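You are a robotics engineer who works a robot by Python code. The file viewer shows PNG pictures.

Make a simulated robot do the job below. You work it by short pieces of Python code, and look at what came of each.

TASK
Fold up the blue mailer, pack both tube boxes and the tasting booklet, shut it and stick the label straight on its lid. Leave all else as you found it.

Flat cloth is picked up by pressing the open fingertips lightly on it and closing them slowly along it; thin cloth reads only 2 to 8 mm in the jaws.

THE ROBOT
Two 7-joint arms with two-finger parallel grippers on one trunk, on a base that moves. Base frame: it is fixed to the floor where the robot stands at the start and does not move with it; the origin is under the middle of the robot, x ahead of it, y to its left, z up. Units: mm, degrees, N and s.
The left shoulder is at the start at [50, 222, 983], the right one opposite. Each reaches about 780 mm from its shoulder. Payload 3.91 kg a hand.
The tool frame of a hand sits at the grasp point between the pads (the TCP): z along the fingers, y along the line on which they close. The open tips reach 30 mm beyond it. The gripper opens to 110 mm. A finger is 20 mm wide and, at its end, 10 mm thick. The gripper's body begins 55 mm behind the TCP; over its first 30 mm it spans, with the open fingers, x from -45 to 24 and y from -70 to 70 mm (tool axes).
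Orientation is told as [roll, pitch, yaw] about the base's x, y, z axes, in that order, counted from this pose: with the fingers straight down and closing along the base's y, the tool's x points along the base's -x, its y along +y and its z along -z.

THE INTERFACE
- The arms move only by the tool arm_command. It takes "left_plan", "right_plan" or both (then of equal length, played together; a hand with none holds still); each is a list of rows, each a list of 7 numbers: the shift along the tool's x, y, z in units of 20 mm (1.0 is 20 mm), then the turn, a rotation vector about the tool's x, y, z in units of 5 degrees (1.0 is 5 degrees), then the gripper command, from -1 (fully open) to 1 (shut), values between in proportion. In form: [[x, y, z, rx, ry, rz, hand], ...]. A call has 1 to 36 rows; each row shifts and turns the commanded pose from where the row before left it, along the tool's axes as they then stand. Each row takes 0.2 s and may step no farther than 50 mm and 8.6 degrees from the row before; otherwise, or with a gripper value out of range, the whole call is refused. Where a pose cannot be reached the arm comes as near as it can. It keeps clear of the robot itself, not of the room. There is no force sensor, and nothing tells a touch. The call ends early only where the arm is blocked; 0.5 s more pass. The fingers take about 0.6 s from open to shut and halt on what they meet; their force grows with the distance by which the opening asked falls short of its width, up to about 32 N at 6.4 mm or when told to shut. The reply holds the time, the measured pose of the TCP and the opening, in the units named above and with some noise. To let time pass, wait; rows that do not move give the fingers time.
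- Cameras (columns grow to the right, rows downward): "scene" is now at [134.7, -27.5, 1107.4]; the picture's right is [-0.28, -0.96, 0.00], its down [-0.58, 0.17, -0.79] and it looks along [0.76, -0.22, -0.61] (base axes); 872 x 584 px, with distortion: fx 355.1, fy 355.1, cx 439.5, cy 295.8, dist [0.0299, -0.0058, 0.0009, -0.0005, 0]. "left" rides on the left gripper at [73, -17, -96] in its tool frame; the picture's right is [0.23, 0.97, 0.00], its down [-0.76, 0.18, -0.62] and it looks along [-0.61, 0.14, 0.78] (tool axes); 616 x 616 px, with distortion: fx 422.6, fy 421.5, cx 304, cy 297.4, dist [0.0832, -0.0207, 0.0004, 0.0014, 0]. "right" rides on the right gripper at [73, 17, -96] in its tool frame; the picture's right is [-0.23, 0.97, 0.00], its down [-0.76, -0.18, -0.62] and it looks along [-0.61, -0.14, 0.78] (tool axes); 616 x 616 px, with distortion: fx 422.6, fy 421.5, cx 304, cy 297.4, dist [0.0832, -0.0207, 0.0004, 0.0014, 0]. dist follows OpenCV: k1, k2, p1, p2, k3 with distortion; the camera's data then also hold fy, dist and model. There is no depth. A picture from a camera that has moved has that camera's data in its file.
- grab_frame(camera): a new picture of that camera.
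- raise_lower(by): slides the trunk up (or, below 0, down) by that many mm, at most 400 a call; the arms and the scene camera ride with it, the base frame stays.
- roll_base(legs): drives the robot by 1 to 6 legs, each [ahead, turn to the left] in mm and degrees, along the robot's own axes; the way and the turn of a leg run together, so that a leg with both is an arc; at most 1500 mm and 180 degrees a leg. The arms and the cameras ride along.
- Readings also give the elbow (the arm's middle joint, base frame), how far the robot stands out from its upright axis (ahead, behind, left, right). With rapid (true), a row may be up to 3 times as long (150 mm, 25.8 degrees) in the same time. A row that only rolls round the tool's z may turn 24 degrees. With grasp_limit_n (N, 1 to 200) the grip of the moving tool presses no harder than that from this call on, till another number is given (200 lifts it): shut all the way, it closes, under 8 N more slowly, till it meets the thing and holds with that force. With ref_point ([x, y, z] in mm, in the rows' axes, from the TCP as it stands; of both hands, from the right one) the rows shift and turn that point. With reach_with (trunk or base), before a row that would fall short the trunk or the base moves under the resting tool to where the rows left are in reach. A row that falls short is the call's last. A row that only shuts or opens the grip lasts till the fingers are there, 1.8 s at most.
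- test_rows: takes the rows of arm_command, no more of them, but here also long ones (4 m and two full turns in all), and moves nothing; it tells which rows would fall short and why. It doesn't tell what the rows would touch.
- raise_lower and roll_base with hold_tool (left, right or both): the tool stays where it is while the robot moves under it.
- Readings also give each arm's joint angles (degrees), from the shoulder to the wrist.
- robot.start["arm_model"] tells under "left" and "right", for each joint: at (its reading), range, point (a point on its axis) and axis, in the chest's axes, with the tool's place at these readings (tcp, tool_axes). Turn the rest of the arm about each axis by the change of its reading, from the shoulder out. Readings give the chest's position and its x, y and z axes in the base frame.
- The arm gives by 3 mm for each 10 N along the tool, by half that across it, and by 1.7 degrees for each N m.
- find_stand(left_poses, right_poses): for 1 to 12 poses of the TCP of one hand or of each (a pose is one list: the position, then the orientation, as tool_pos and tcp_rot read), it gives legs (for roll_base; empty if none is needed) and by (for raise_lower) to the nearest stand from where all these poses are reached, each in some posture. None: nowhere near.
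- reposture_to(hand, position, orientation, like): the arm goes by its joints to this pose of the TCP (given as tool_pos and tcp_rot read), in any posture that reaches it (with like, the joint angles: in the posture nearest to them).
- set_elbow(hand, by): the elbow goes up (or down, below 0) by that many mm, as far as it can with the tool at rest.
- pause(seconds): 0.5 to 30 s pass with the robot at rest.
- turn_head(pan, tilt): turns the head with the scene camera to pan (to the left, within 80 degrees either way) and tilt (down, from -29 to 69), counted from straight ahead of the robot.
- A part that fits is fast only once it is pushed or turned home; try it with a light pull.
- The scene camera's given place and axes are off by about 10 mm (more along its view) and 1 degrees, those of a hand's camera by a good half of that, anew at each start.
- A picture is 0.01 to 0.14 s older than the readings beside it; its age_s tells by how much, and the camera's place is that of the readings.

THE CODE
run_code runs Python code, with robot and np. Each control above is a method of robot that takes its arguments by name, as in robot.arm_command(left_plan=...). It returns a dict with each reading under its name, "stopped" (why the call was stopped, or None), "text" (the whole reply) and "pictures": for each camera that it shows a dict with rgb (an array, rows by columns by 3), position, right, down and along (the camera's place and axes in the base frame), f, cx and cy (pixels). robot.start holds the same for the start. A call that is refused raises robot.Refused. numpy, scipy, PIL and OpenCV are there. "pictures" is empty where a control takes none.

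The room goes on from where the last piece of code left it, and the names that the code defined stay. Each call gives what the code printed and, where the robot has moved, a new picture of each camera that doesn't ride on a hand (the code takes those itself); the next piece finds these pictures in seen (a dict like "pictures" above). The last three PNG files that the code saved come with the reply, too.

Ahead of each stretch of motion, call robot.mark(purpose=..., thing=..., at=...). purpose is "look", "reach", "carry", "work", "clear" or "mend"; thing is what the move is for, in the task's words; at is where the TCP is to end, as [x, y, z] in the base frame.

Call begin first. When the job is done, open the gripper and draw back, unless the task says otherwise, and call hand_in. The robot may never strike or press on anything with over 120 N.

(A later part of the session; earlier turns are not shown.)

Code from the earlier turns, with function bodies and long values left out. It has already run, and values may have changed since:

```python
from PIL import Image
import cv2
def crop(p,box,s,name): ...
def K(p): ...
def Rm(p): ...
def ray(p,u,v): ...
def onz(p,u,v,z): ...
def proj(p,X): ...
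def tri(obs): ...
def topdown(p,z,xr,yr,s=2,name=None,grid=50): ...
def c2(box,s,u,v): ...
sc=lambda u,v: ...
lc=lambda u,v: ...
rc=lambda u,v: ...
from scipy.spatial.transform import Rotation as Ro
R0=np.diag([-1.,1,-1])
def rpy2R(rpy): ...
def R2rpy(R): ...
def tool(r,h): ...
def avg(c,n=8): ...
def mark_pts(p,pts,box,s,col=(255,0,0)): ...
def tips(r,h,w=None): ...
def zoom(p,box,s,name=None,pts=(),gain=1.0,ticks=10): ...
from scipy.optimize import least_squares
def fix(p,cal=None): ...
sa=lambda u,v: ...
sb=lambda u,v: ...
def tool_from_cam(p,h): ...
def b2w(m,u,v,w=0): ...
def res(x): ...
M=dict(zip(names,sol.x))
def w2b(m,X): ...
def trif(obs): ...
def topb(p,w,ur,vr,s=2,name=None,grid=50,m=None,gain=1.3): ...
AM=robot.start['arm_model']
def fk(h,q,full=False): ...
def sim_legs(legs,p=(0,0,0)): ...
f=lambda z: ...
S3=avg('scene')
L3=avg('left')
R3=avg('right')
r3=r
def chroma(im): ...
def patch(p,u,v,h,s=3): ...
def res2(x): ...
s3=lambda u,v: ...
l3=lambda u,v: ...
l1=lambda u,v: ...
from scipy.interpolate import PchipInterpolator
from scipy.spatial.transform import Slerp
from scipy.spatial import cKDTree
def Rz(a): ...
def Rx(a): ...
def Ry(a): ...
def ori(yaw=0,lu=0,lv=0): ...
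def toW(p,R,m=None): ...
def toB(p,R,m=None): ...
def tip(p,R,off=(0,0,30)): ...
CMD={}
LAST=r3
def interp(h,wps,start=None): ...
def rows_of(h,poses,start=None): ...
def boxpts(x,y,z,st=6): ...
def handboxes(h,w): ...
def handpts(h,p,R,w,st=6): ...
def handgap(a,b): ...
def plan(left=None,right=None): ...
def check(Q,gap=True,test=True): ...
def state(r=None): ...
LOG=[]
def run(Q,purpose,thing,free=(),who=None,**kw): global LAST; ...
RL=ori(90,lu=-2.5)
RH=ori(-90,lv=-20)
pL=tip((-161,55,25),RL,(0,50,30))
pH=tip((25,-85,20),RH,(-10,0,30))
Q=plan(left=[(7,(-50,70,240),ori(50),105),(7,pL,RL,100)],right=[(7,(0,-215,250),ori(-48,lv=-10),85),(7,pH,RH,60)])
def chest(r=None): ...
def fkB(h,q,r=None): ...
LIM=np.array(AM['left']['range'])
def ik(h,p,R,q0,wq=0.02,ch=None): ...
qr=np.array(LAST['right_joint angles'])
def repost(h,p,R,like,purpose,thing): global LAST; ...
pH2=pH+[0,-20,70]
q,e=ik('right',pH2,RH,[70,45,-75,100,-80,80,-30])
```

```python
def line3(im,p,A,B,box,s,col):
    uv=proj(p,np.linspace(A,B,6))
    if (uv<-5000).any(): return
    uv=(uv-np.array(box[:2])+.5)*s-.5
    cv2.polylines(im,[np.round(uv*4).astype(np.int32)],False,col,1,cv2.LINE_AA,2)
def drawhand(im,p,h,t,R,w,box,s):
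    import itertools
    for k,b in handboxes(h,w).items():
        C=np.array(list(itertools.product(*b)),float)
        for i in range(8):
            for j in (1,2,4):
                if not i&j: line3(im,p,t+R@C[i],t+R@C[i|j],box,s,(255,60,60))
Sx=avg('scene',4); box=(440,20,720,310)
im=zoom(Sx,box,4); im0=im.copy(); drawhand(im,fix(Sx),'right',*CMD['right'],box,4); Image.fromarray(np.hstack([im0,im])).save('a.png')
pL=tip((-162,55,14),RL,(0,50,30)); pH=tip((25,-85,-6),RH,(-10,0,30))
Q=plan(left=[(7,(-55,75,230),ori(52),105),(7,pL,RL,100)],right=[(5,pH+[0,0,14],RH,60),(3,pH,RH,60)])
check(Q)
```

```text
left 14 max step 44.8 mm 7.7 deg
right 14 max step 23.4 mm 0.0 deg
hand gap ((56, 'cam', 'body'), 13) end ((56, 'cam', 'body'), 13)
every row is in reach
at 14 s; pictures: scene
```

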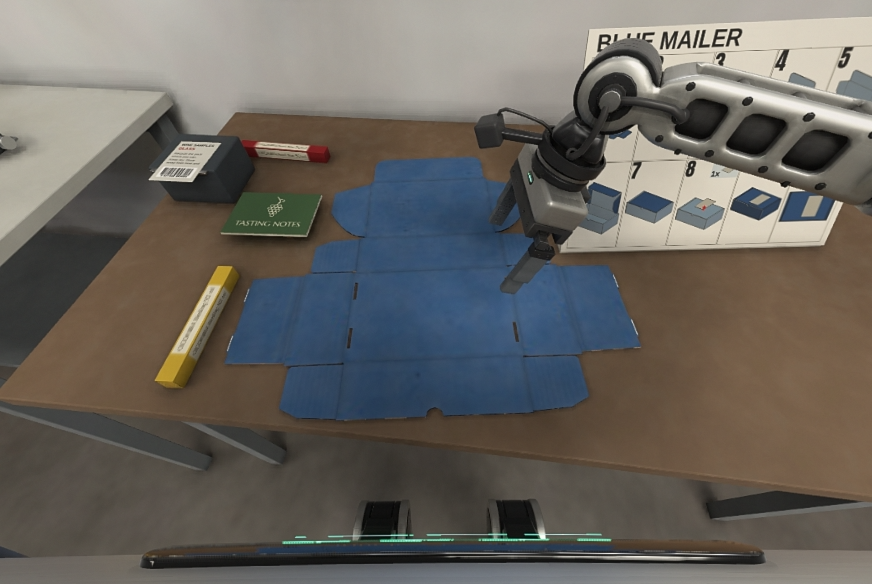

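View /workdir/runs/start0/a.png

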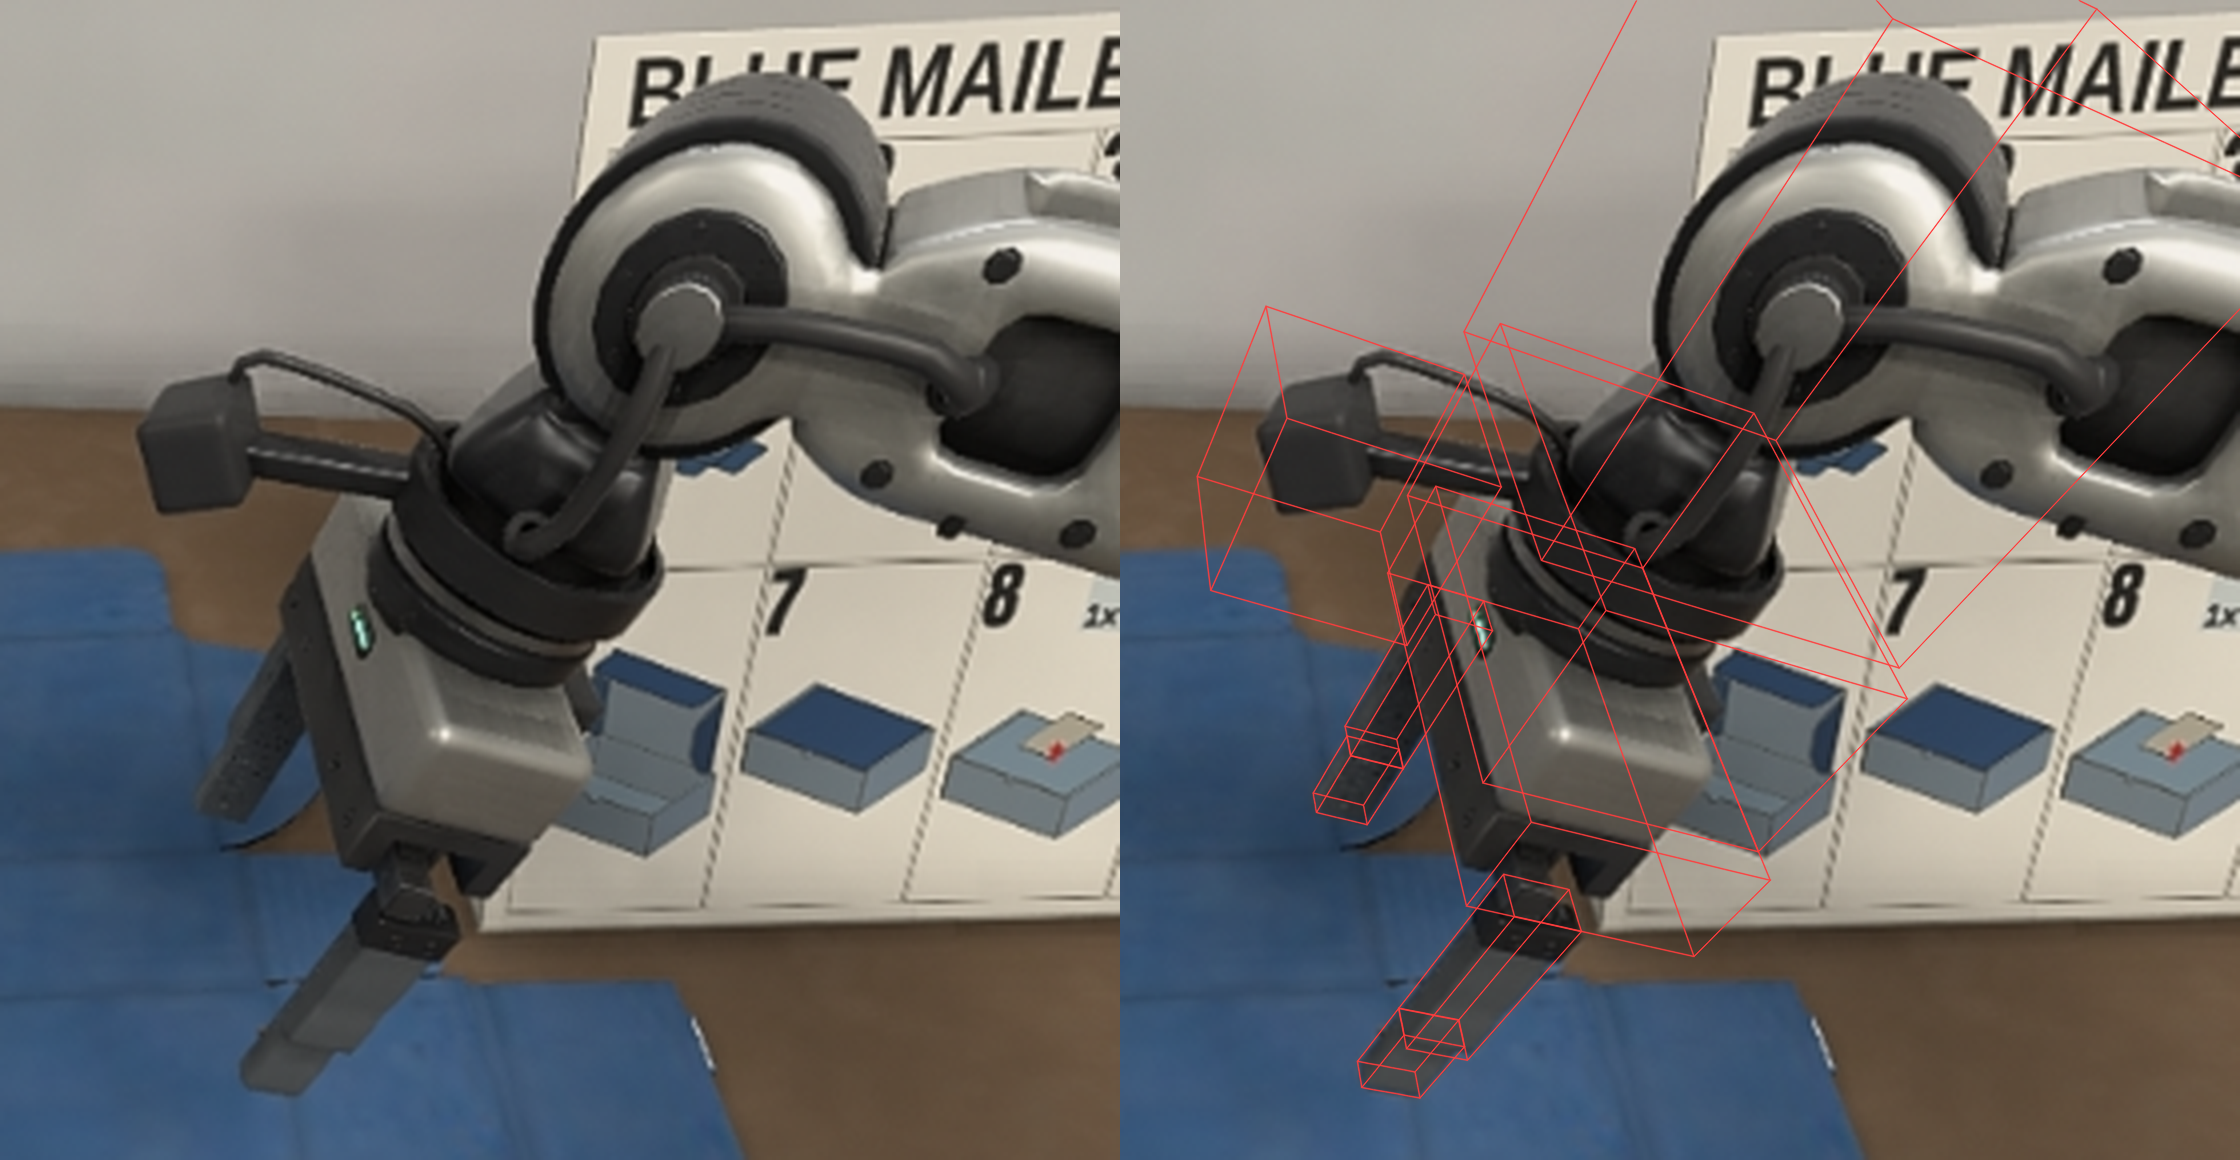

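```python
def handboxes(h,w):
    w=max(w,0); B={}
    for s in(-1,1):
        B['tip%+d'%s]=((-10,10),sorted((s*w/2,s*(w/2+10))),(3,30)); B['fin%+d'%s]=((-10,10),sorted((s*w/2,s*(w/2+15))),(-55,3))
    yy=max(54,w/2+15); B['rail']=((-24,24),(-yy,yy),(-72,-55)); B['body']=((-26,24),(-54,54),(-108,-72)); B['bump']=((-45,-24),(-30,30),(-108,-58))
    B['flange']=((-38,38),(-38,38),(-140,-108))
    cy=-19 if h=='left' else 19
    B['cam']=((38,96),(cy-18,cy+18),(-125,-86)); B['wrist']=((-45,45),(-45,45),(-230,-140)); return B
r=run(Q,'reach','blue mailer front wall',free=['left'])
L4=avg('left',4); R4=avg('right',4); Image.fromarray(np.hstack([L4['rgb'],R4['rgb']])).save('b.png')
print(w2b(M,L4['position'])-Rz(-M['yaw'])@CMD['left'][1]@[73,-17,-96],w2b(M,R4['position'])-Rz(-M['yaw'])@CMD['right'][1]@[73,17,-96],pL,pH)
```

```text
left tcp [-114.2   54.3   47.5] err [-0.8 -0.7  1.4] rot err [ 0.2 -0.2  0.1] w 100.2 q [92, 24, -119, 126, -108, 67, 18] elbow [-67. 310. 358.]
right tcp [ 24.7 -87.2  33.7] err [-0.3 -1.3  8.1] rot err [0.1 0.  0.1] w 60.0 q [63, 34, -82, 97, -102, 68, -33] elbow [-132. -392.  244.]
t 17.3 stopped None chest [-406.   -8.  355.]
[-115.25079201   53.9376788    45.77780904] [ 24.33814005 -87.40010738  33.15000584] [-113.35617054   55.           46.15241602] [ 25.         -85.86367809  25.61098006]
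at 17 s; pictures: scene, b.png
```

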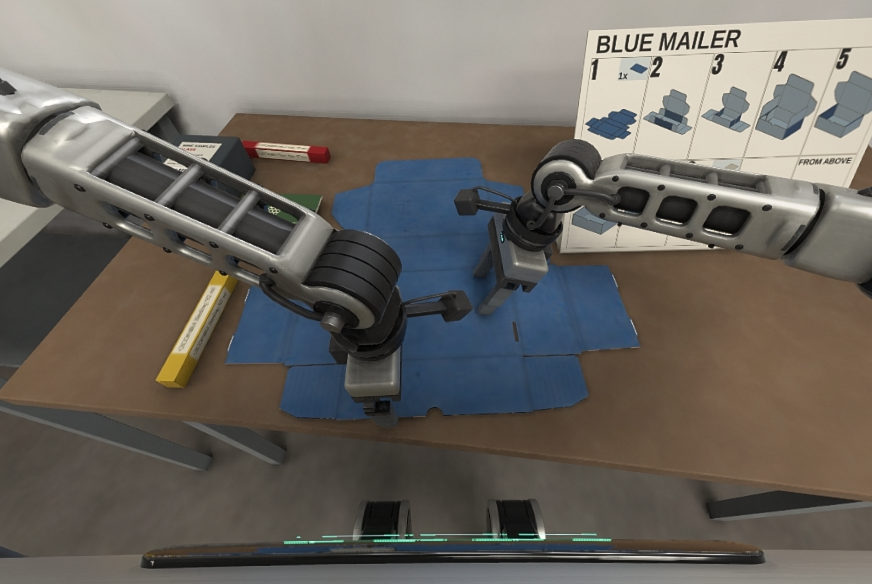

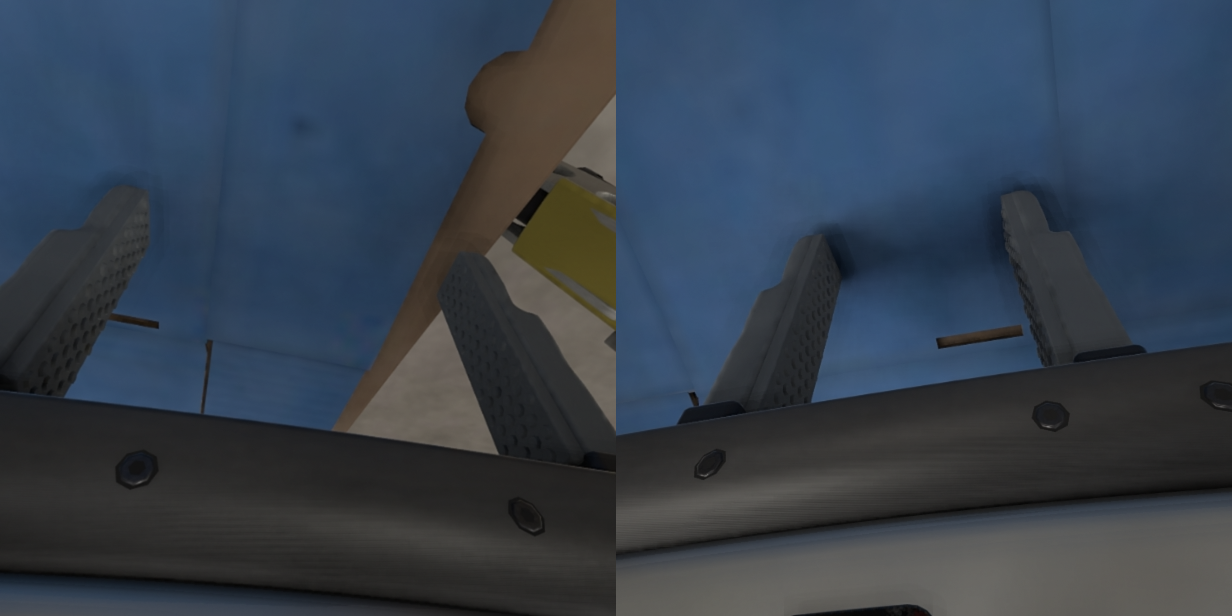

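```python
def panels(A=None):
    "carton model: dict name -> polygon (n,3) of the inside face in the box frame"
    a=dict(f=0,b=0,lid=0,tuck=0,dL=0,dR=0,efL=0,efR=0,ebL=0,ebR=0,sL=0,sR=0,iL=0,iR=0); a.update(A or {})
    def T(pt,ax,ang):
        R=Ro.from_rotvec(np.array(ax,float)*np.radians(ang)).as_matrix(); X=np.eye(4); X[:3,:3]=R; pt=np.array([pt[0],pt[1],-0.9]); X[:3,3]=pt-R@pt; return X
    Pn={}; TT={}
    def add(n,X,poly):
        q=np.array([[u,v,0,1.] for u,v in poly]); Pn[n]=(q@X.T)[:,:3]; TT[n]=X
    I=np.eye(4); add('base',I,[(-78.7,-125),(-78.7,125),(78.7,125),(78.7,-125)])
    Tf=T((-78.7,0),(0,1,0),a['f']); Tb=T((78.7,0),(0,-1,0),a['b']); Tl=Tb@T((157.5,0),(0,-1,0),a['lid']); Tt=Tl@T((310.5,0),(0,-1,0),a['tuck'])
    add('f',Tf,[(-78.7,-122.7),(-78.7,122.7),(-157,122.7),(-157,10.5),(-147,0),(-157,-10.5),(-157,-122.7)]); add('b',Tb,[(78.7,-122.7),(78.7,122.7),(157.5,122.7),(157.5,-122.7)])
    add('lid',Tl,[(157.5,-115.5),(157.5,115.5),(310.5,115.5),(310.5,-115.5)]); add('tuck',Tt,[(310.5,-112),(310.5,112),(366,110),(377,104),(381,94),(381,-94),(377,-104),(366,-110)])
    for s,n in((1,'L'),(-1,'R')):
        for su,k,X in((-1,'ef',Tf),(1,'eb',Tb)):
            add(k+n,X@T((0,s*122.7),(s,0,0),a[k+n]),[(su*u,s*v) for u,v in[(82,122.7),(83,194),(86,197),(140,197),(152,173),(155.5,122.7)]])
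        add('d'+n,Tl@T((0,s*115.5),(s,0,0),a['d'+n]),[(u,s*v) for u,v in[(159,115.5),(163,133),(175,150),(196,168),(223,184),(278,184),(303,115.5)]])
        Ts=T((0,s*125.3),(s,0,0),a['s'+n]); add('s'+n,Ts,[(-80,s*125.3),(80,s*125.3),(80,s*204),(-80,s*204)])
        Tm=Ts@T((0,s*204),(s,0,0),a['i'+n]/2); add('m'+n,Tm,[(-76,s*204),(76,s*204),(76,s*210.5),(-76,s*210.5)])
        add('i'+n,Tm@T((0,s*210.5),(s,0,0),a['i'+n]/2),[(-76,s*210.5),(76,s*210.5),(73,s*286.5),(-73,s*286.5)])
    panels.T=TT
    return Pn
def overlay(p,A,box=None,s=2,name=None,gain=1.4,only=None,m=None,hands=()):
    q=fix(p); box=box or (0,0,p['rgb'].shape[1],p['rgb'].shape[0]); im=zoom(q,box,s,gain=gain)
    for k,poly in panels(A).items():
        if only and k not in only: continue
        W=[b2w(m or M,*x) for x in poly]
        for i in range(len(W)): line3(im,q,W[i],W[(i+1)%len(W)],box,s,(255,255,0))
    for h in hands: drawhand(im,q,h,*tool(LAST,h),LAST[h+'_grip_width'],box,s)
    if name: Image.fromarray(im).save(name)
    return im
M['z']+=1.3
for h in CMD: pass
a=overlay(L4,{},None,1.55,gain=1.8); b=overlay(R4,{},None,1.55,gain=1.8); Image.fromarray(np.hstack([a,b])).save('a.png')
Image.fromarray(np.hstack([zoom(R4,(310,300,420,370),8,gain=2.2),zoom(L4,(100,290,210,360),8,gain=2.2)])).save('b.png')
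```

```text
at 17 s; pictures: a.png, b.png
```

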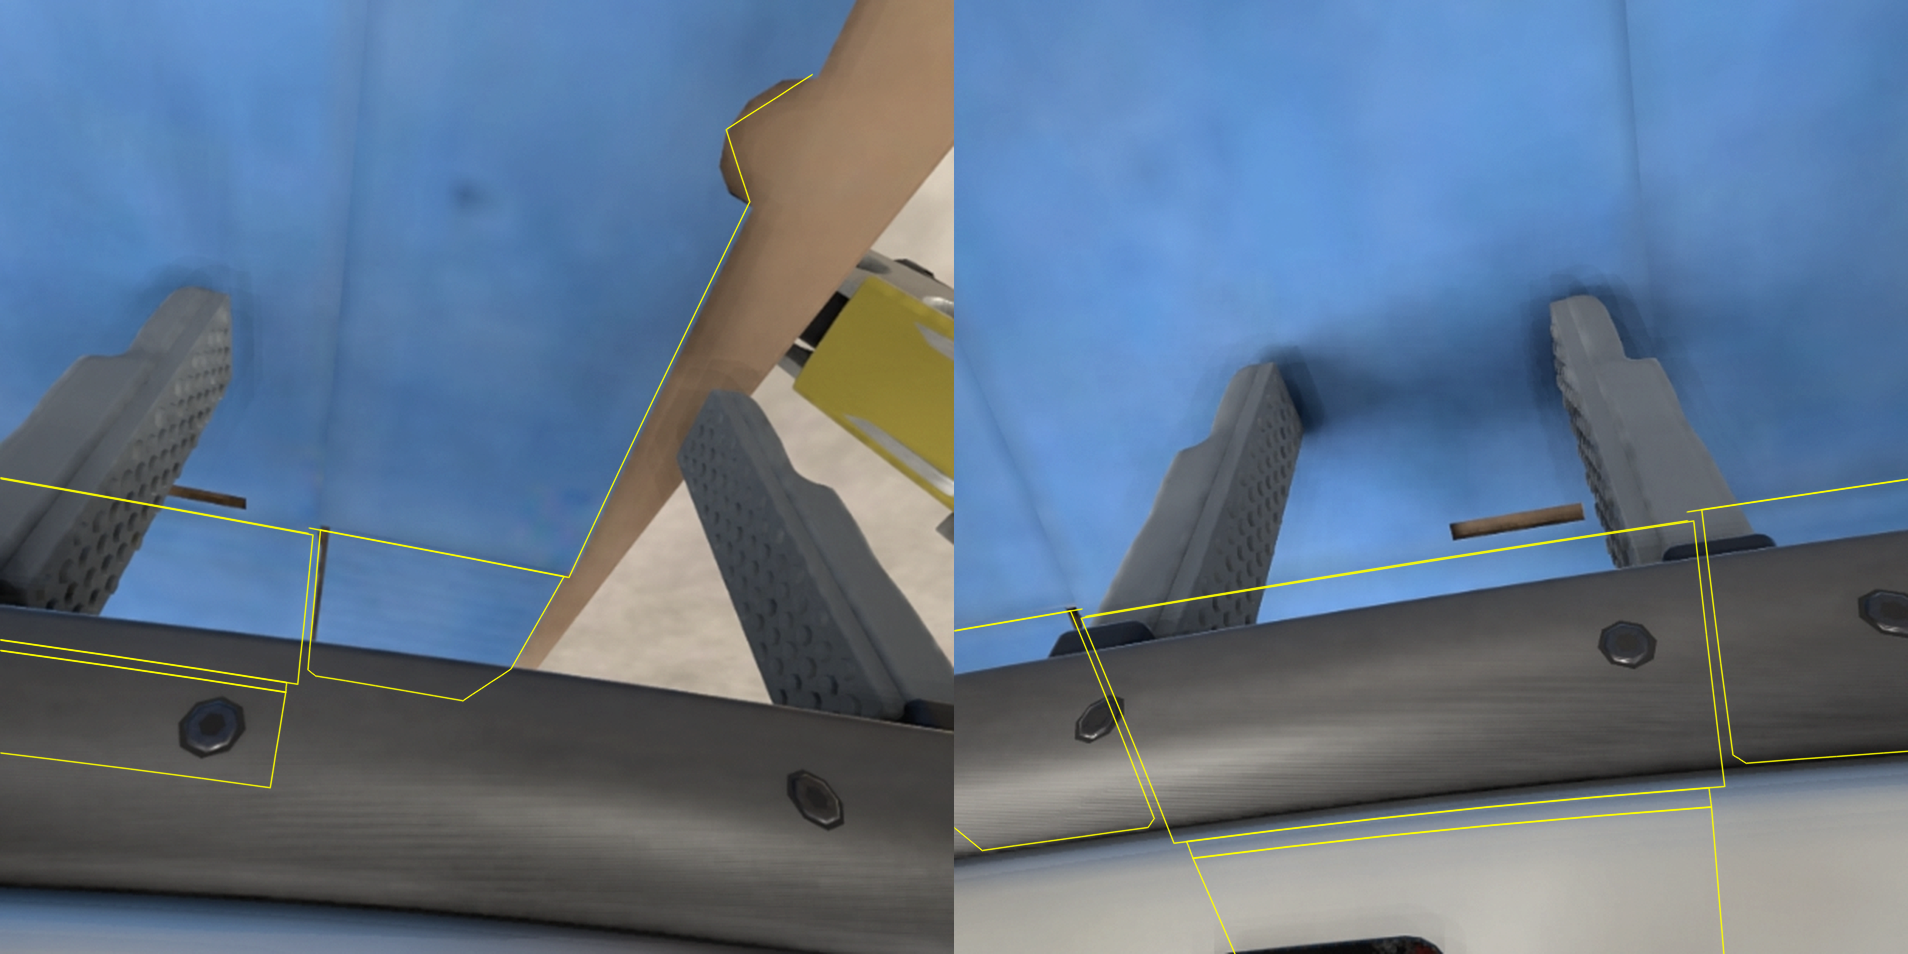

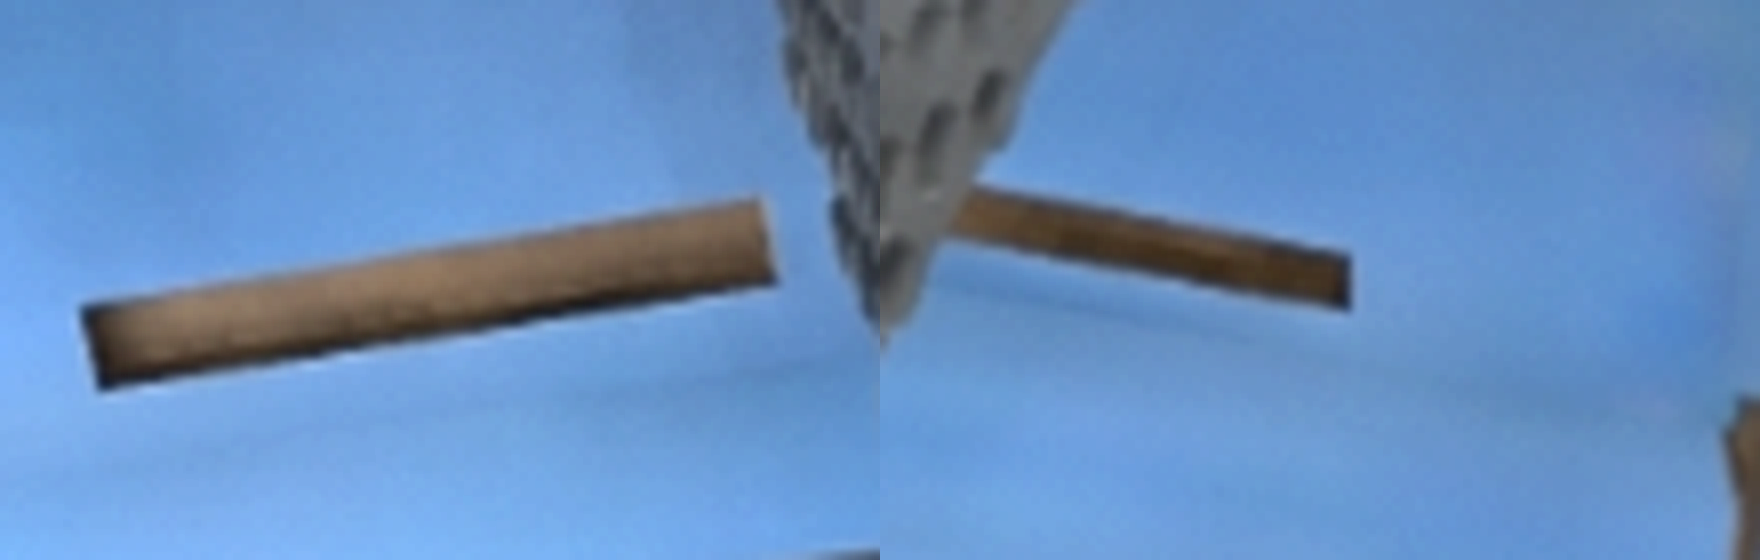

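```python
pL=tip((-161,55,-2.6),RL,(0,50,30))
Q=plan(left=[(3,pL,RL,100)])
r=run(Q,'reach','blue mailer front wall')
def grip(h,w,n=1,purpose='work',thing='blue mailer',**kw):
    return run({h:[(CMD[h][0],CMD[h][1],w)]*n},purpose,thing,**kw)
r=grip('left',60,2,'work','blue mailer front wall',grasp_limit_n=5)
def camtool(h,p): return w2b(M,p['position'])-Rz(-M['yaw'])@tool(LAST,h)[1]@[73,-17 if h=='left' else 17,-96]
L4=avg('left',4); print(camtool('left',L4),pL)
Image.fromarray(np.hstack([overlay(L4,{},None,1.55,gain=1.8),zoom(L4,(360,200,519,359),6,gain=2.2)])).save('a.png')
```

```text
left tcp [-110.8   55.3   30.9] err [1.5 0.3 1.4] rot err [0.1 0.1 0.1] w 99.5 q [90, 24, -120, 124, -110, 66, 17] elbow [-64. 311. 344.]
right tcp [ 24.7 -87.2  32.4] err [-0.3 -1.3  8.1] rot err [0.1 0.  0.2] w 60.0 q [63, 34, -82, 96, -102, 68, -33] elbow [-134. -391.  243.]
t 18.2 stopped None chest [-406.   -8.  354.]
left tcp [-114.3   54.6   30.7] err [-1.9 -0.4  1.2] rot err [ 0.   0.8 -0.2] w 88.1 q [90, 24, -120, 124, -109, 66, 16] elbow [-65. 311. 344.]
right tcp [ 26.  -87.7  32.6] err [ 1.  -1.8  8.3] rot err [ 0.1 -0.1  0. ] w 60.0 q [63, 34, -82, 96, -102, 68, -33] elbow [-132. -389.  243.]
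t 23.6 stopped None chest [-406.   -8.  354.]
[-112.79738588   56.04617217   29.56589517] [-112.35617054   55.           29.55241602]
at 26 s; pictures: scene, a.png
```

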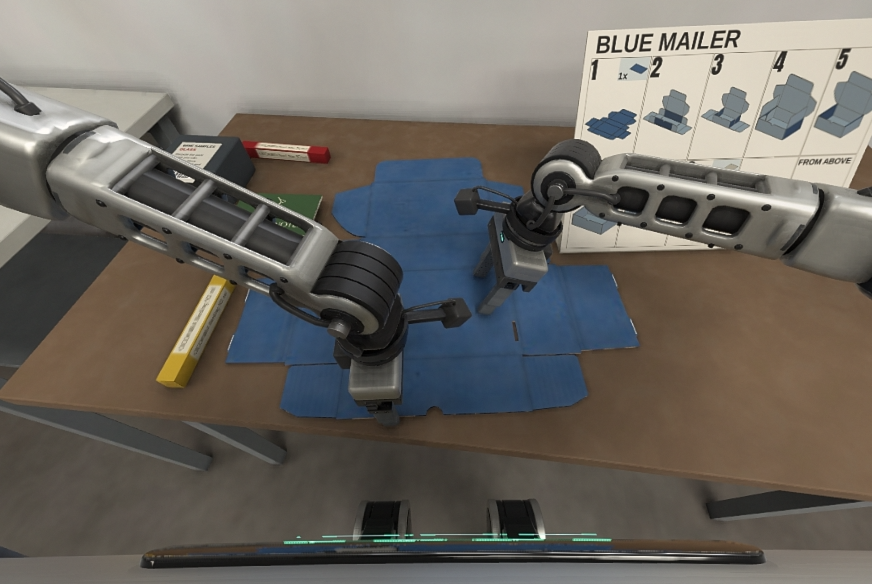

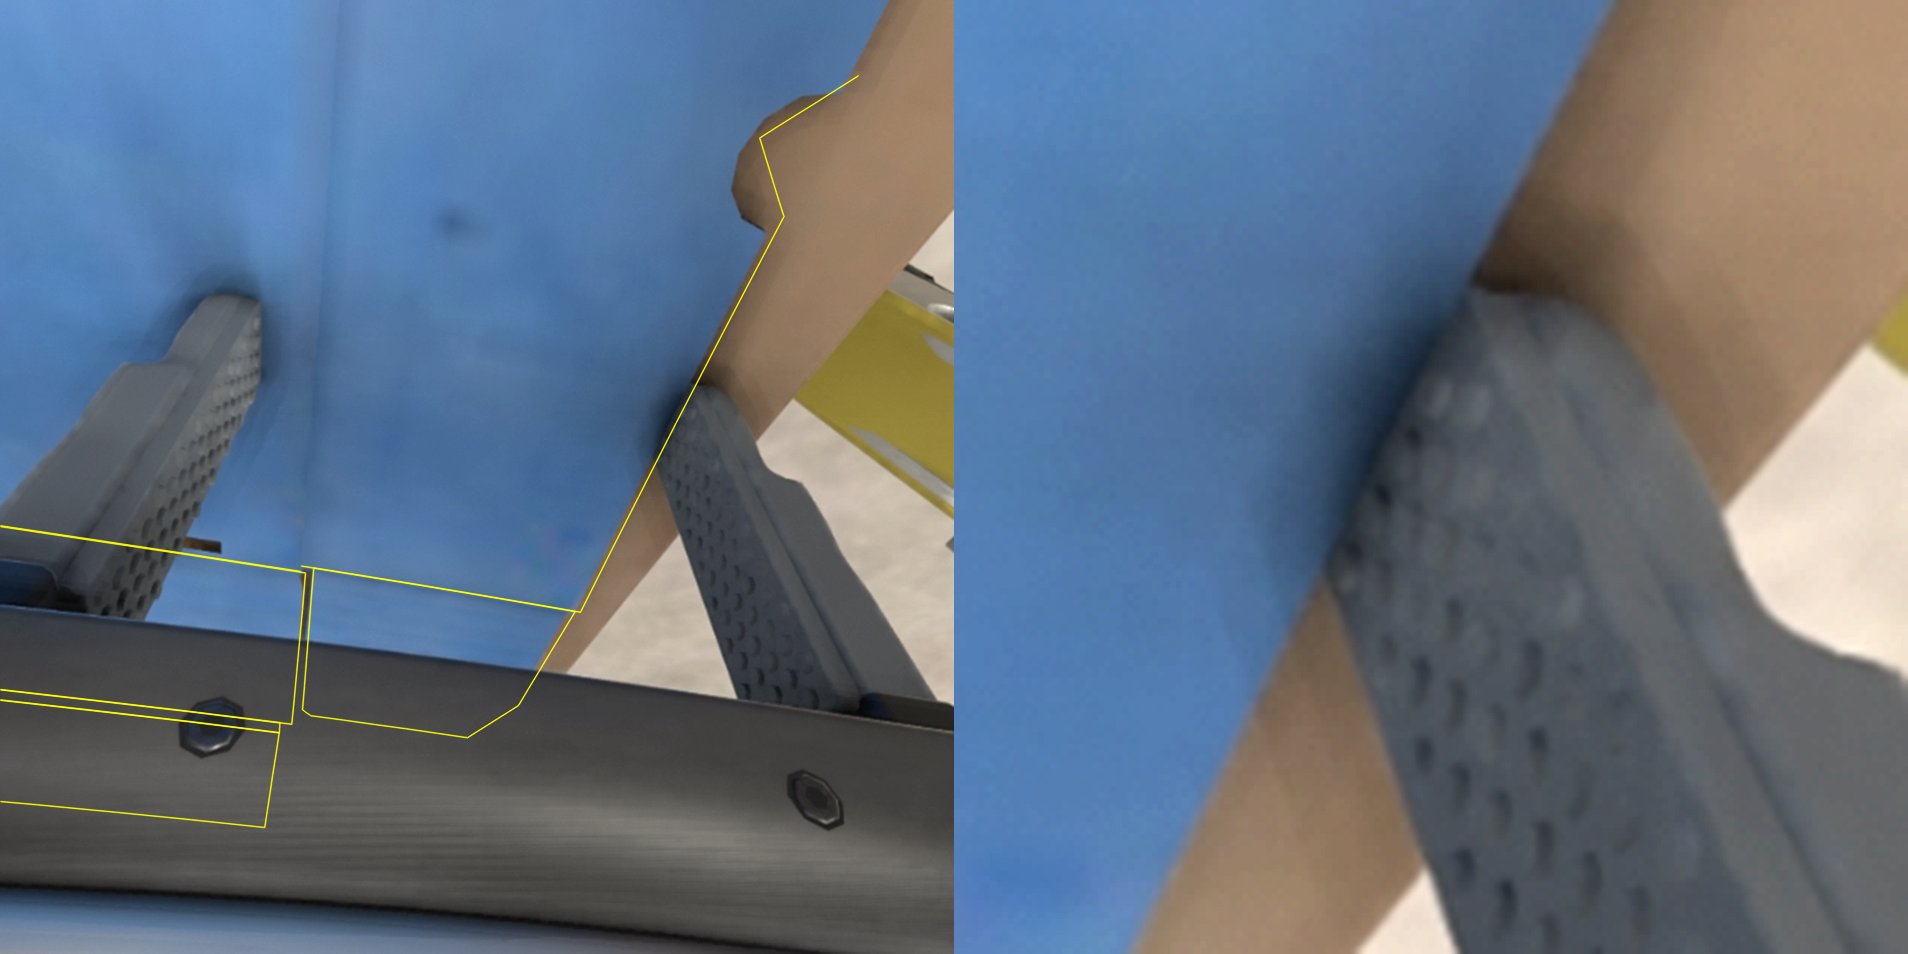

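```python
def ease(n): 
    t=np.arange(1,n+1)/n; return t*t*(3-2*t)
p0=w2b(M,CMD['left'][0]); seq=[]
for s in ease(9):
    th=np.radians(65*s); seq.append((*toW(p0+[78.3*(1-np.cos(th))*0.85,0,78.3*np.sin(th)+1.0*min(1,s*5)],RL),0))
Q={'left':seq}; check(Q,test=False)
r=run(Q,'work','blue mailer front wall',grasp_limit_n=5)
L4=avg('left',1); overlay(L4,{'f':65},None,1.5,'a.png',gain=1.8);
```

```text
left 9 max step 14.1 mm 0.0 deg
hand gap ((57, 'cam', 'wrist'), 8) end ((57, 'cam', 'wrist'), 8)
left tcp [-70.9  54.4  99.7] err [ 3.  -0.6 -1.8] rot err [ 0.1 -0.2 -0. ] w 58.9 q [100, 27, -113, 122, -95, 70, 7] elbow [-70. 321. 389.]
right tcp [ 27.1 -87.   32.3] err [ 2.1 -1.2  8. ] rot err [ 0.3 -0.1 -0.1] w 60.0 q [64, 35, -82, 97, -101, 68, -33] elbow [-133. -389.  243.]
t 29.3 stopped None chest [-404.   -7.  351.]
at 30 s; pictures: scene, a.png
```

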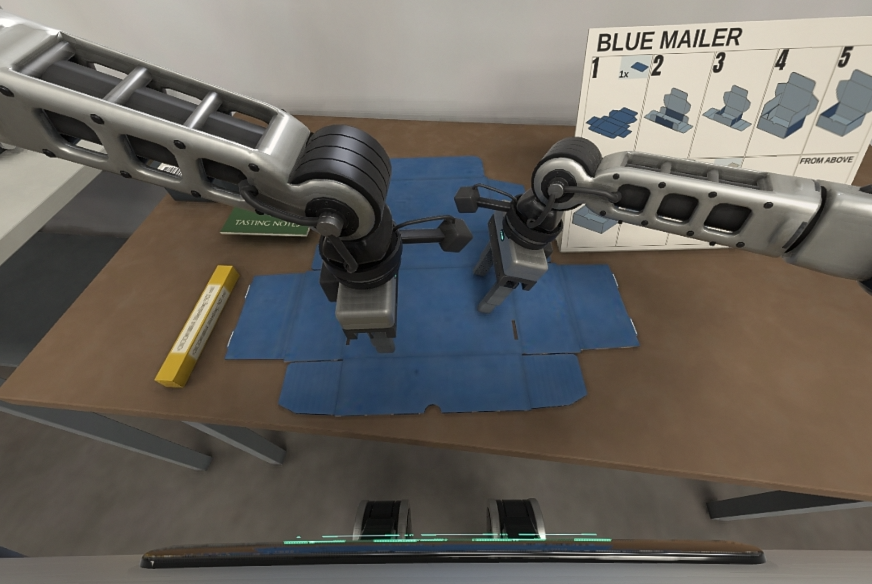

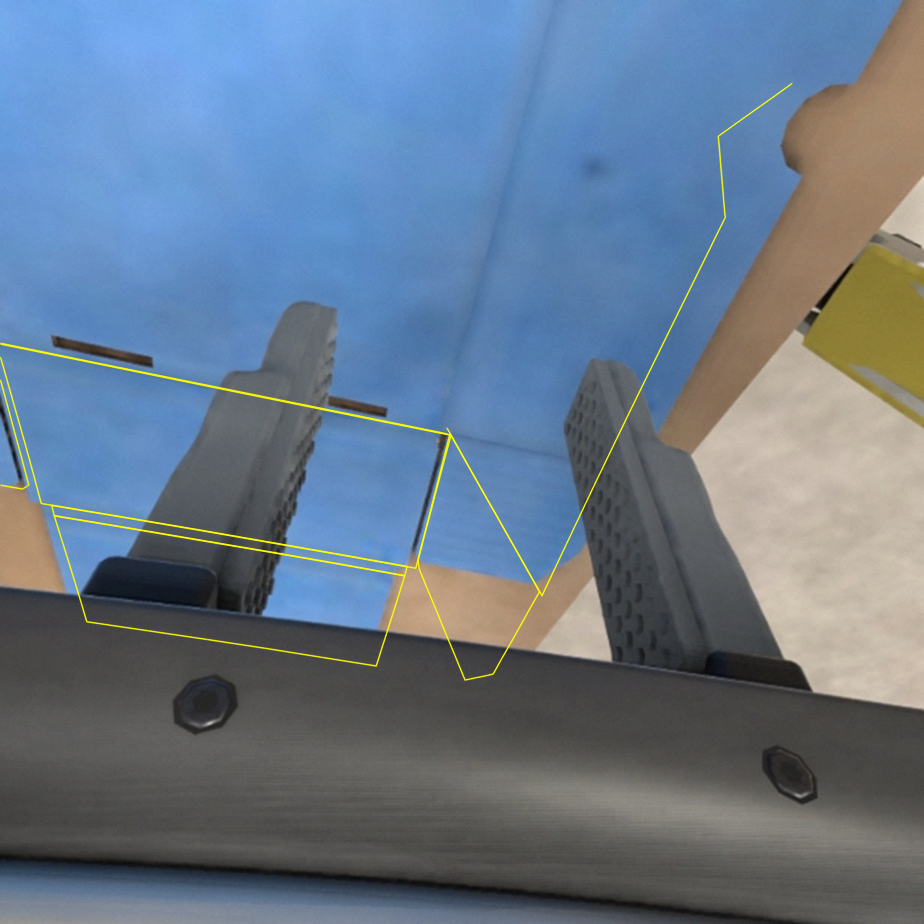

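```python
Sx=avg('scene',4); L4=avg('left',4); R4=avg('right',4)
REFV=fix(S3); REFM=dict(M); REFM['z']=M['z']-1.3
def fitpose(p,pts,rad=14,h=18,thr=0.8,m=None):
    m=m or M; q=fix(p); A=[];B=[]
    for u,v in pts:
        t=chroma(topb(REFV,0,(u-h,u+h),(v-h,v+h),2,None,0,m=REFM,gain=1))
        im=chroma(topb(q,0,(u-h-rad,u+h+rad),(v-h-rad,v+h+rad),2,None,0,m=m,gain=1))
        c=cv2.matchTemplate(im,t,cv2.TM_CCOEFF_NORMED); _,mx,_,(a,b)=cv2.minMaxLoc(c)
        if mx<thr or not(0<a<c.shape[1]-1 and 0<b<c.shape[0]-1): continue
        da=(c[b,a-1]-c[b,a+1])/(2*(c[b,a-1]-2*c[b,a]+c[b,a+1])); db=(c[b-1,a]-c[b+1,a])/(2*(c[b-1,a]-2*c[b,a]+c[b+1,a]))
        A.append((u,v)); B.append((u-(b+db-2*rad)/2,v-(a+da-2*rad)/2))
    A=np.array(A);B=np.array(B)
    f=lambda x:(A@Rz(x[2])[:2,:2].T+x[:2]-B).ravel()
    s=least_squares(f,[0,0,0],loss='soft_l1'); print('shift',s.x.round(2),'n',len(A),[(tuple(a),tuple(e)) for a,e in zip(A.tolist(),(-f(s.x)).reshape(-1,2).round(1).tolist())])
    c=b2w(m,*s.x[:2]); n=dict(m); n['x'],n['y'],n['yaw']=c[0],c[1],m['yaw']+s.x[2]; return n
slots=[(su*42,sv*119.5) for su in(-1,1) for sv in(-1,1)]
sideL=[(42,288),(-42,288),(-73,286),(73,286)]; sideR=[(u,-v) for u,v in sideL]
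Mn=fitpose(Sx,slots+sideL+sideR+[(-152,0),(-140,197),(-140,-197)])
overlay(Sx,{},(210,250,660,440),4,'a.png',m=Mn)
overlay(L4,{},None,2,'b.png',m=Mn,gain=1.8);
```

```text
shift [ 2.57  0.86 -0.51] n 12 [((-42.0, -119.5), (-0.2, 0.4)), ((42.0, 288.0), (-0.5, -1.0)), ((-42.0, 288.0), (-0.0, -0.9)), ((-73.0, 286.0), (-0.0, -0.9)), ((73.0, 286.0), (-0.1, -0.9)), ((42.0, -288.0), (0.1, 0.7)), ((-42.0, -288.0), (-0.0, 0.8)), ((-73.0, -286.0), (-0.1, 0.6)), ((73.0, -286.0), (-0.3, 0.7)), ((-152.0, 0.0), (0.3, 0.1)), ((-140.0, 197.0), (0.5, -0.5)), ((-140.0, -197.0), (0.4, 0.5))]
at 33 s; pictures: a.png, b.png
```

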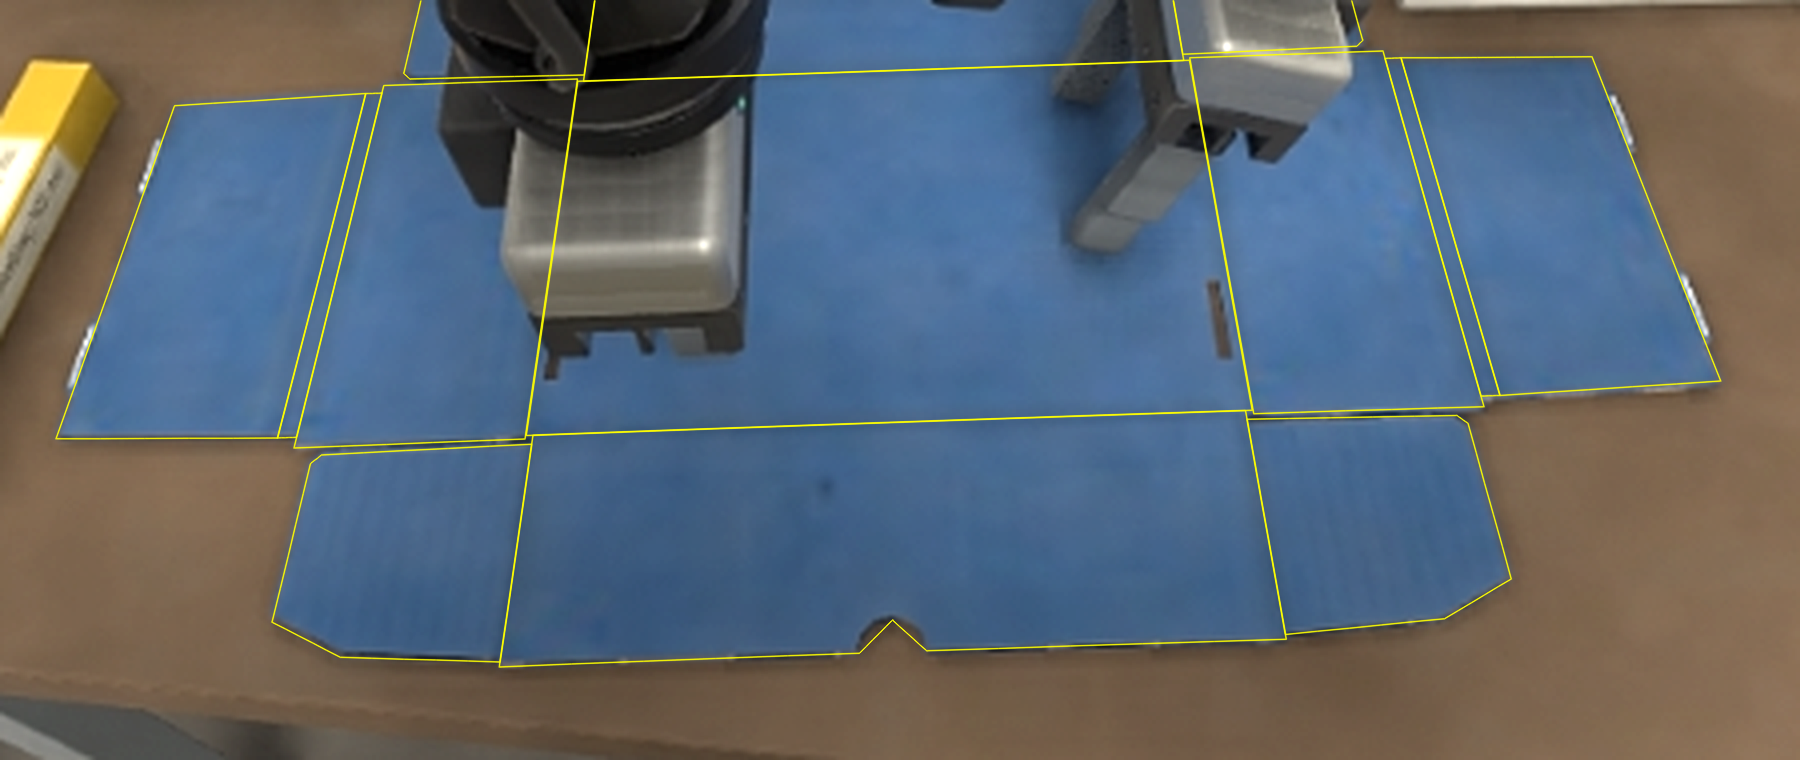

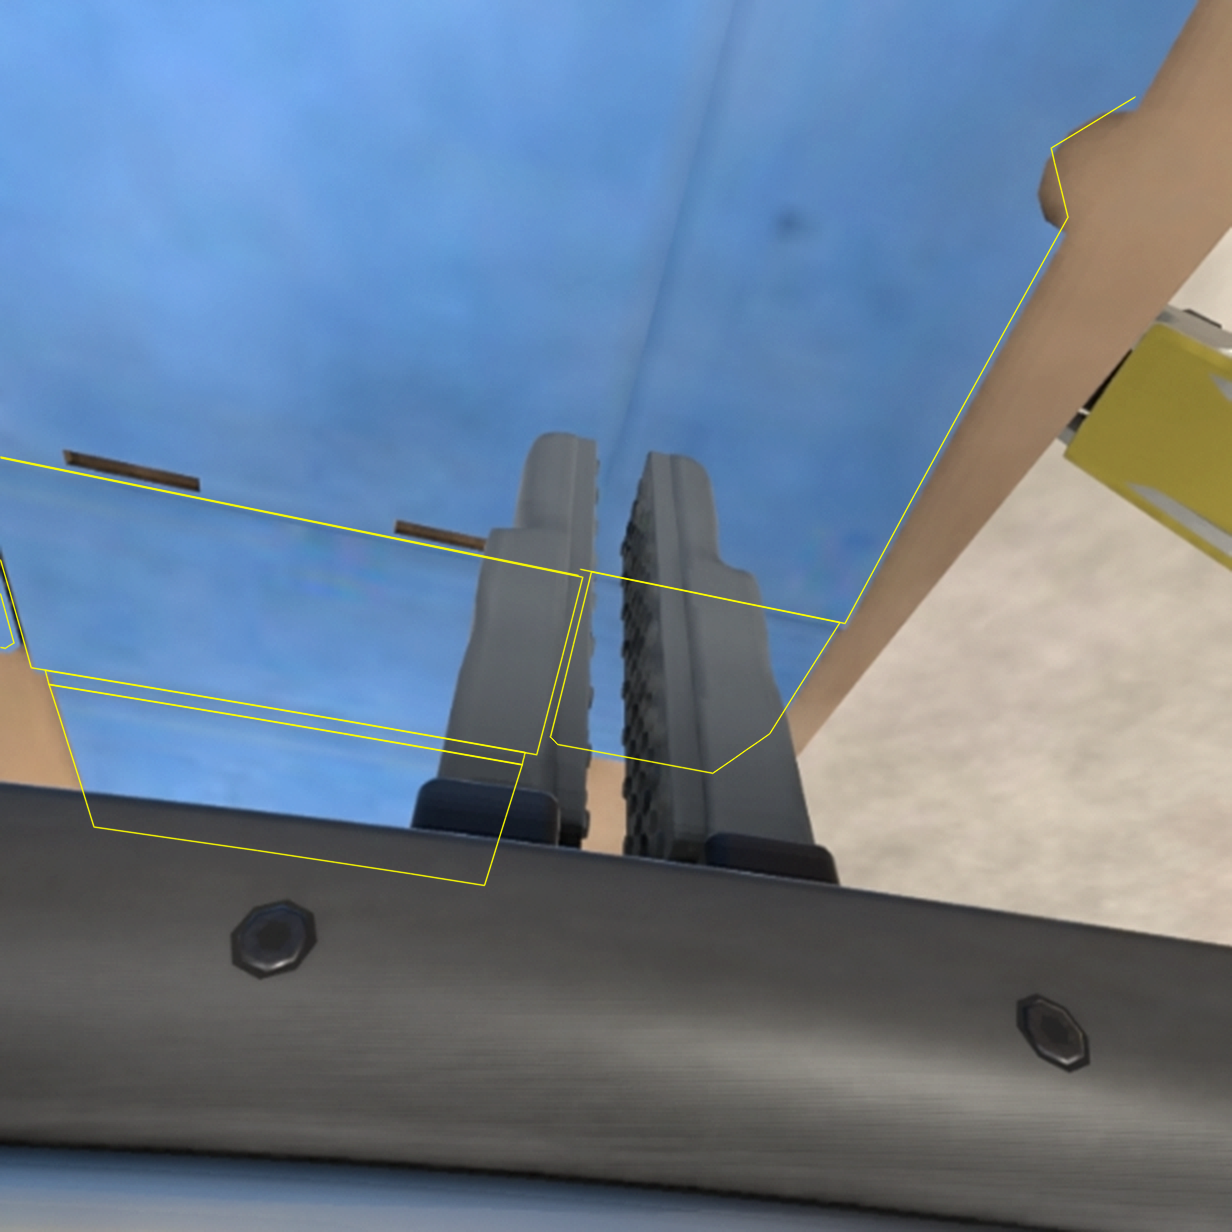

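```python
print(camtool('left',L4),w2b(M,CMD['left'][0]))
CMD['left'][0]=CMD['left'][0]+Rz(M['yaw'])@[1.5,0,-0.5]
pH1=w2b(M,CMD['right'][0])
RL=ori(90,lu=-8)
pL=tip((-158-40+2.5-8,70,16),RL,(0,40,30))
Q=plan(left=[(9,pL,RL,80)],right=[(1,pH1+[0,0,3.5],None,None),(8,pH1+[-40,0,3.5],None,None)])
check(Q)
r=run(Q,'mend','blue mailer (slide its front wall over the table edge)',who='right',grasp_limit_n=200,free=['left'])
Sx=avg('scene',2); Mg=dict(Mn); c=b2w(Mn,-38,0); Mg['x'],Mg['y']=c[0],c[1]
Mn=fitpose(Sx,slots+sideL+sideR+[(-152,0),(-140,197),(-140,-197),(140,197),(280,184),(370,102),(370,-102)],m=Mg)
L4=avg('left',2); overlay(L4,{},None,1.5,'b.png',m=Mn,gain=1.8);
```

```text
[-72.89733688  54.96830576 100.26128648] [-73.92852895  55.         101.51631574]
left 9 max step 18.1 mm 0.6 deg
right 9 max step 7.3 mm 0.0 deg
hand gap ((57, 'cam', 'wrist'), 0) end ((103, 'cam', 'body'), 8)
every row is in reach
left tcp [-168.5   69.7   49.2] err [-0.4 -0.3 -2. ] rot err [-0.2  0.  -0.1] w 79.8 q [92, 22, -122, 140, -121, 74, 36] elbow [-63. 302. 346.]
right tcp [-11.8 -86.5  32.5] err [ 3.2 -0.7  4.7] rot err [ 0.2 -0.2 -0. ] w 59.2 q [62, 38, -83, 106, -105, 68, -26] elbow [-146. -405.  237.]
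t 34.9 stopped None chest [-404.   -7.  351.]
shift [12.17  2.9  -1.66] n 9 [((-42.0, -119.5), (-0.2, 0.0)), ((-73.0, 286.0), (-16.9, -0.2)), ((42.0, -288.0), (0.4, -0.0)), ((-42.0, -288.0), (0.5, 0.3)), ((-73.0, -286.0), (-0.3, 0.1)), ((73.0, -286.0), (-0.5, 0.2)), ((-152.0, 0.0), (1.1, 0.4)), ((-140.0, -197.0), (0.9, 0.1)), ((370.0, -102.0), (-0.3, -1.9))]
at 35 s; pictures: scene, b.png
```

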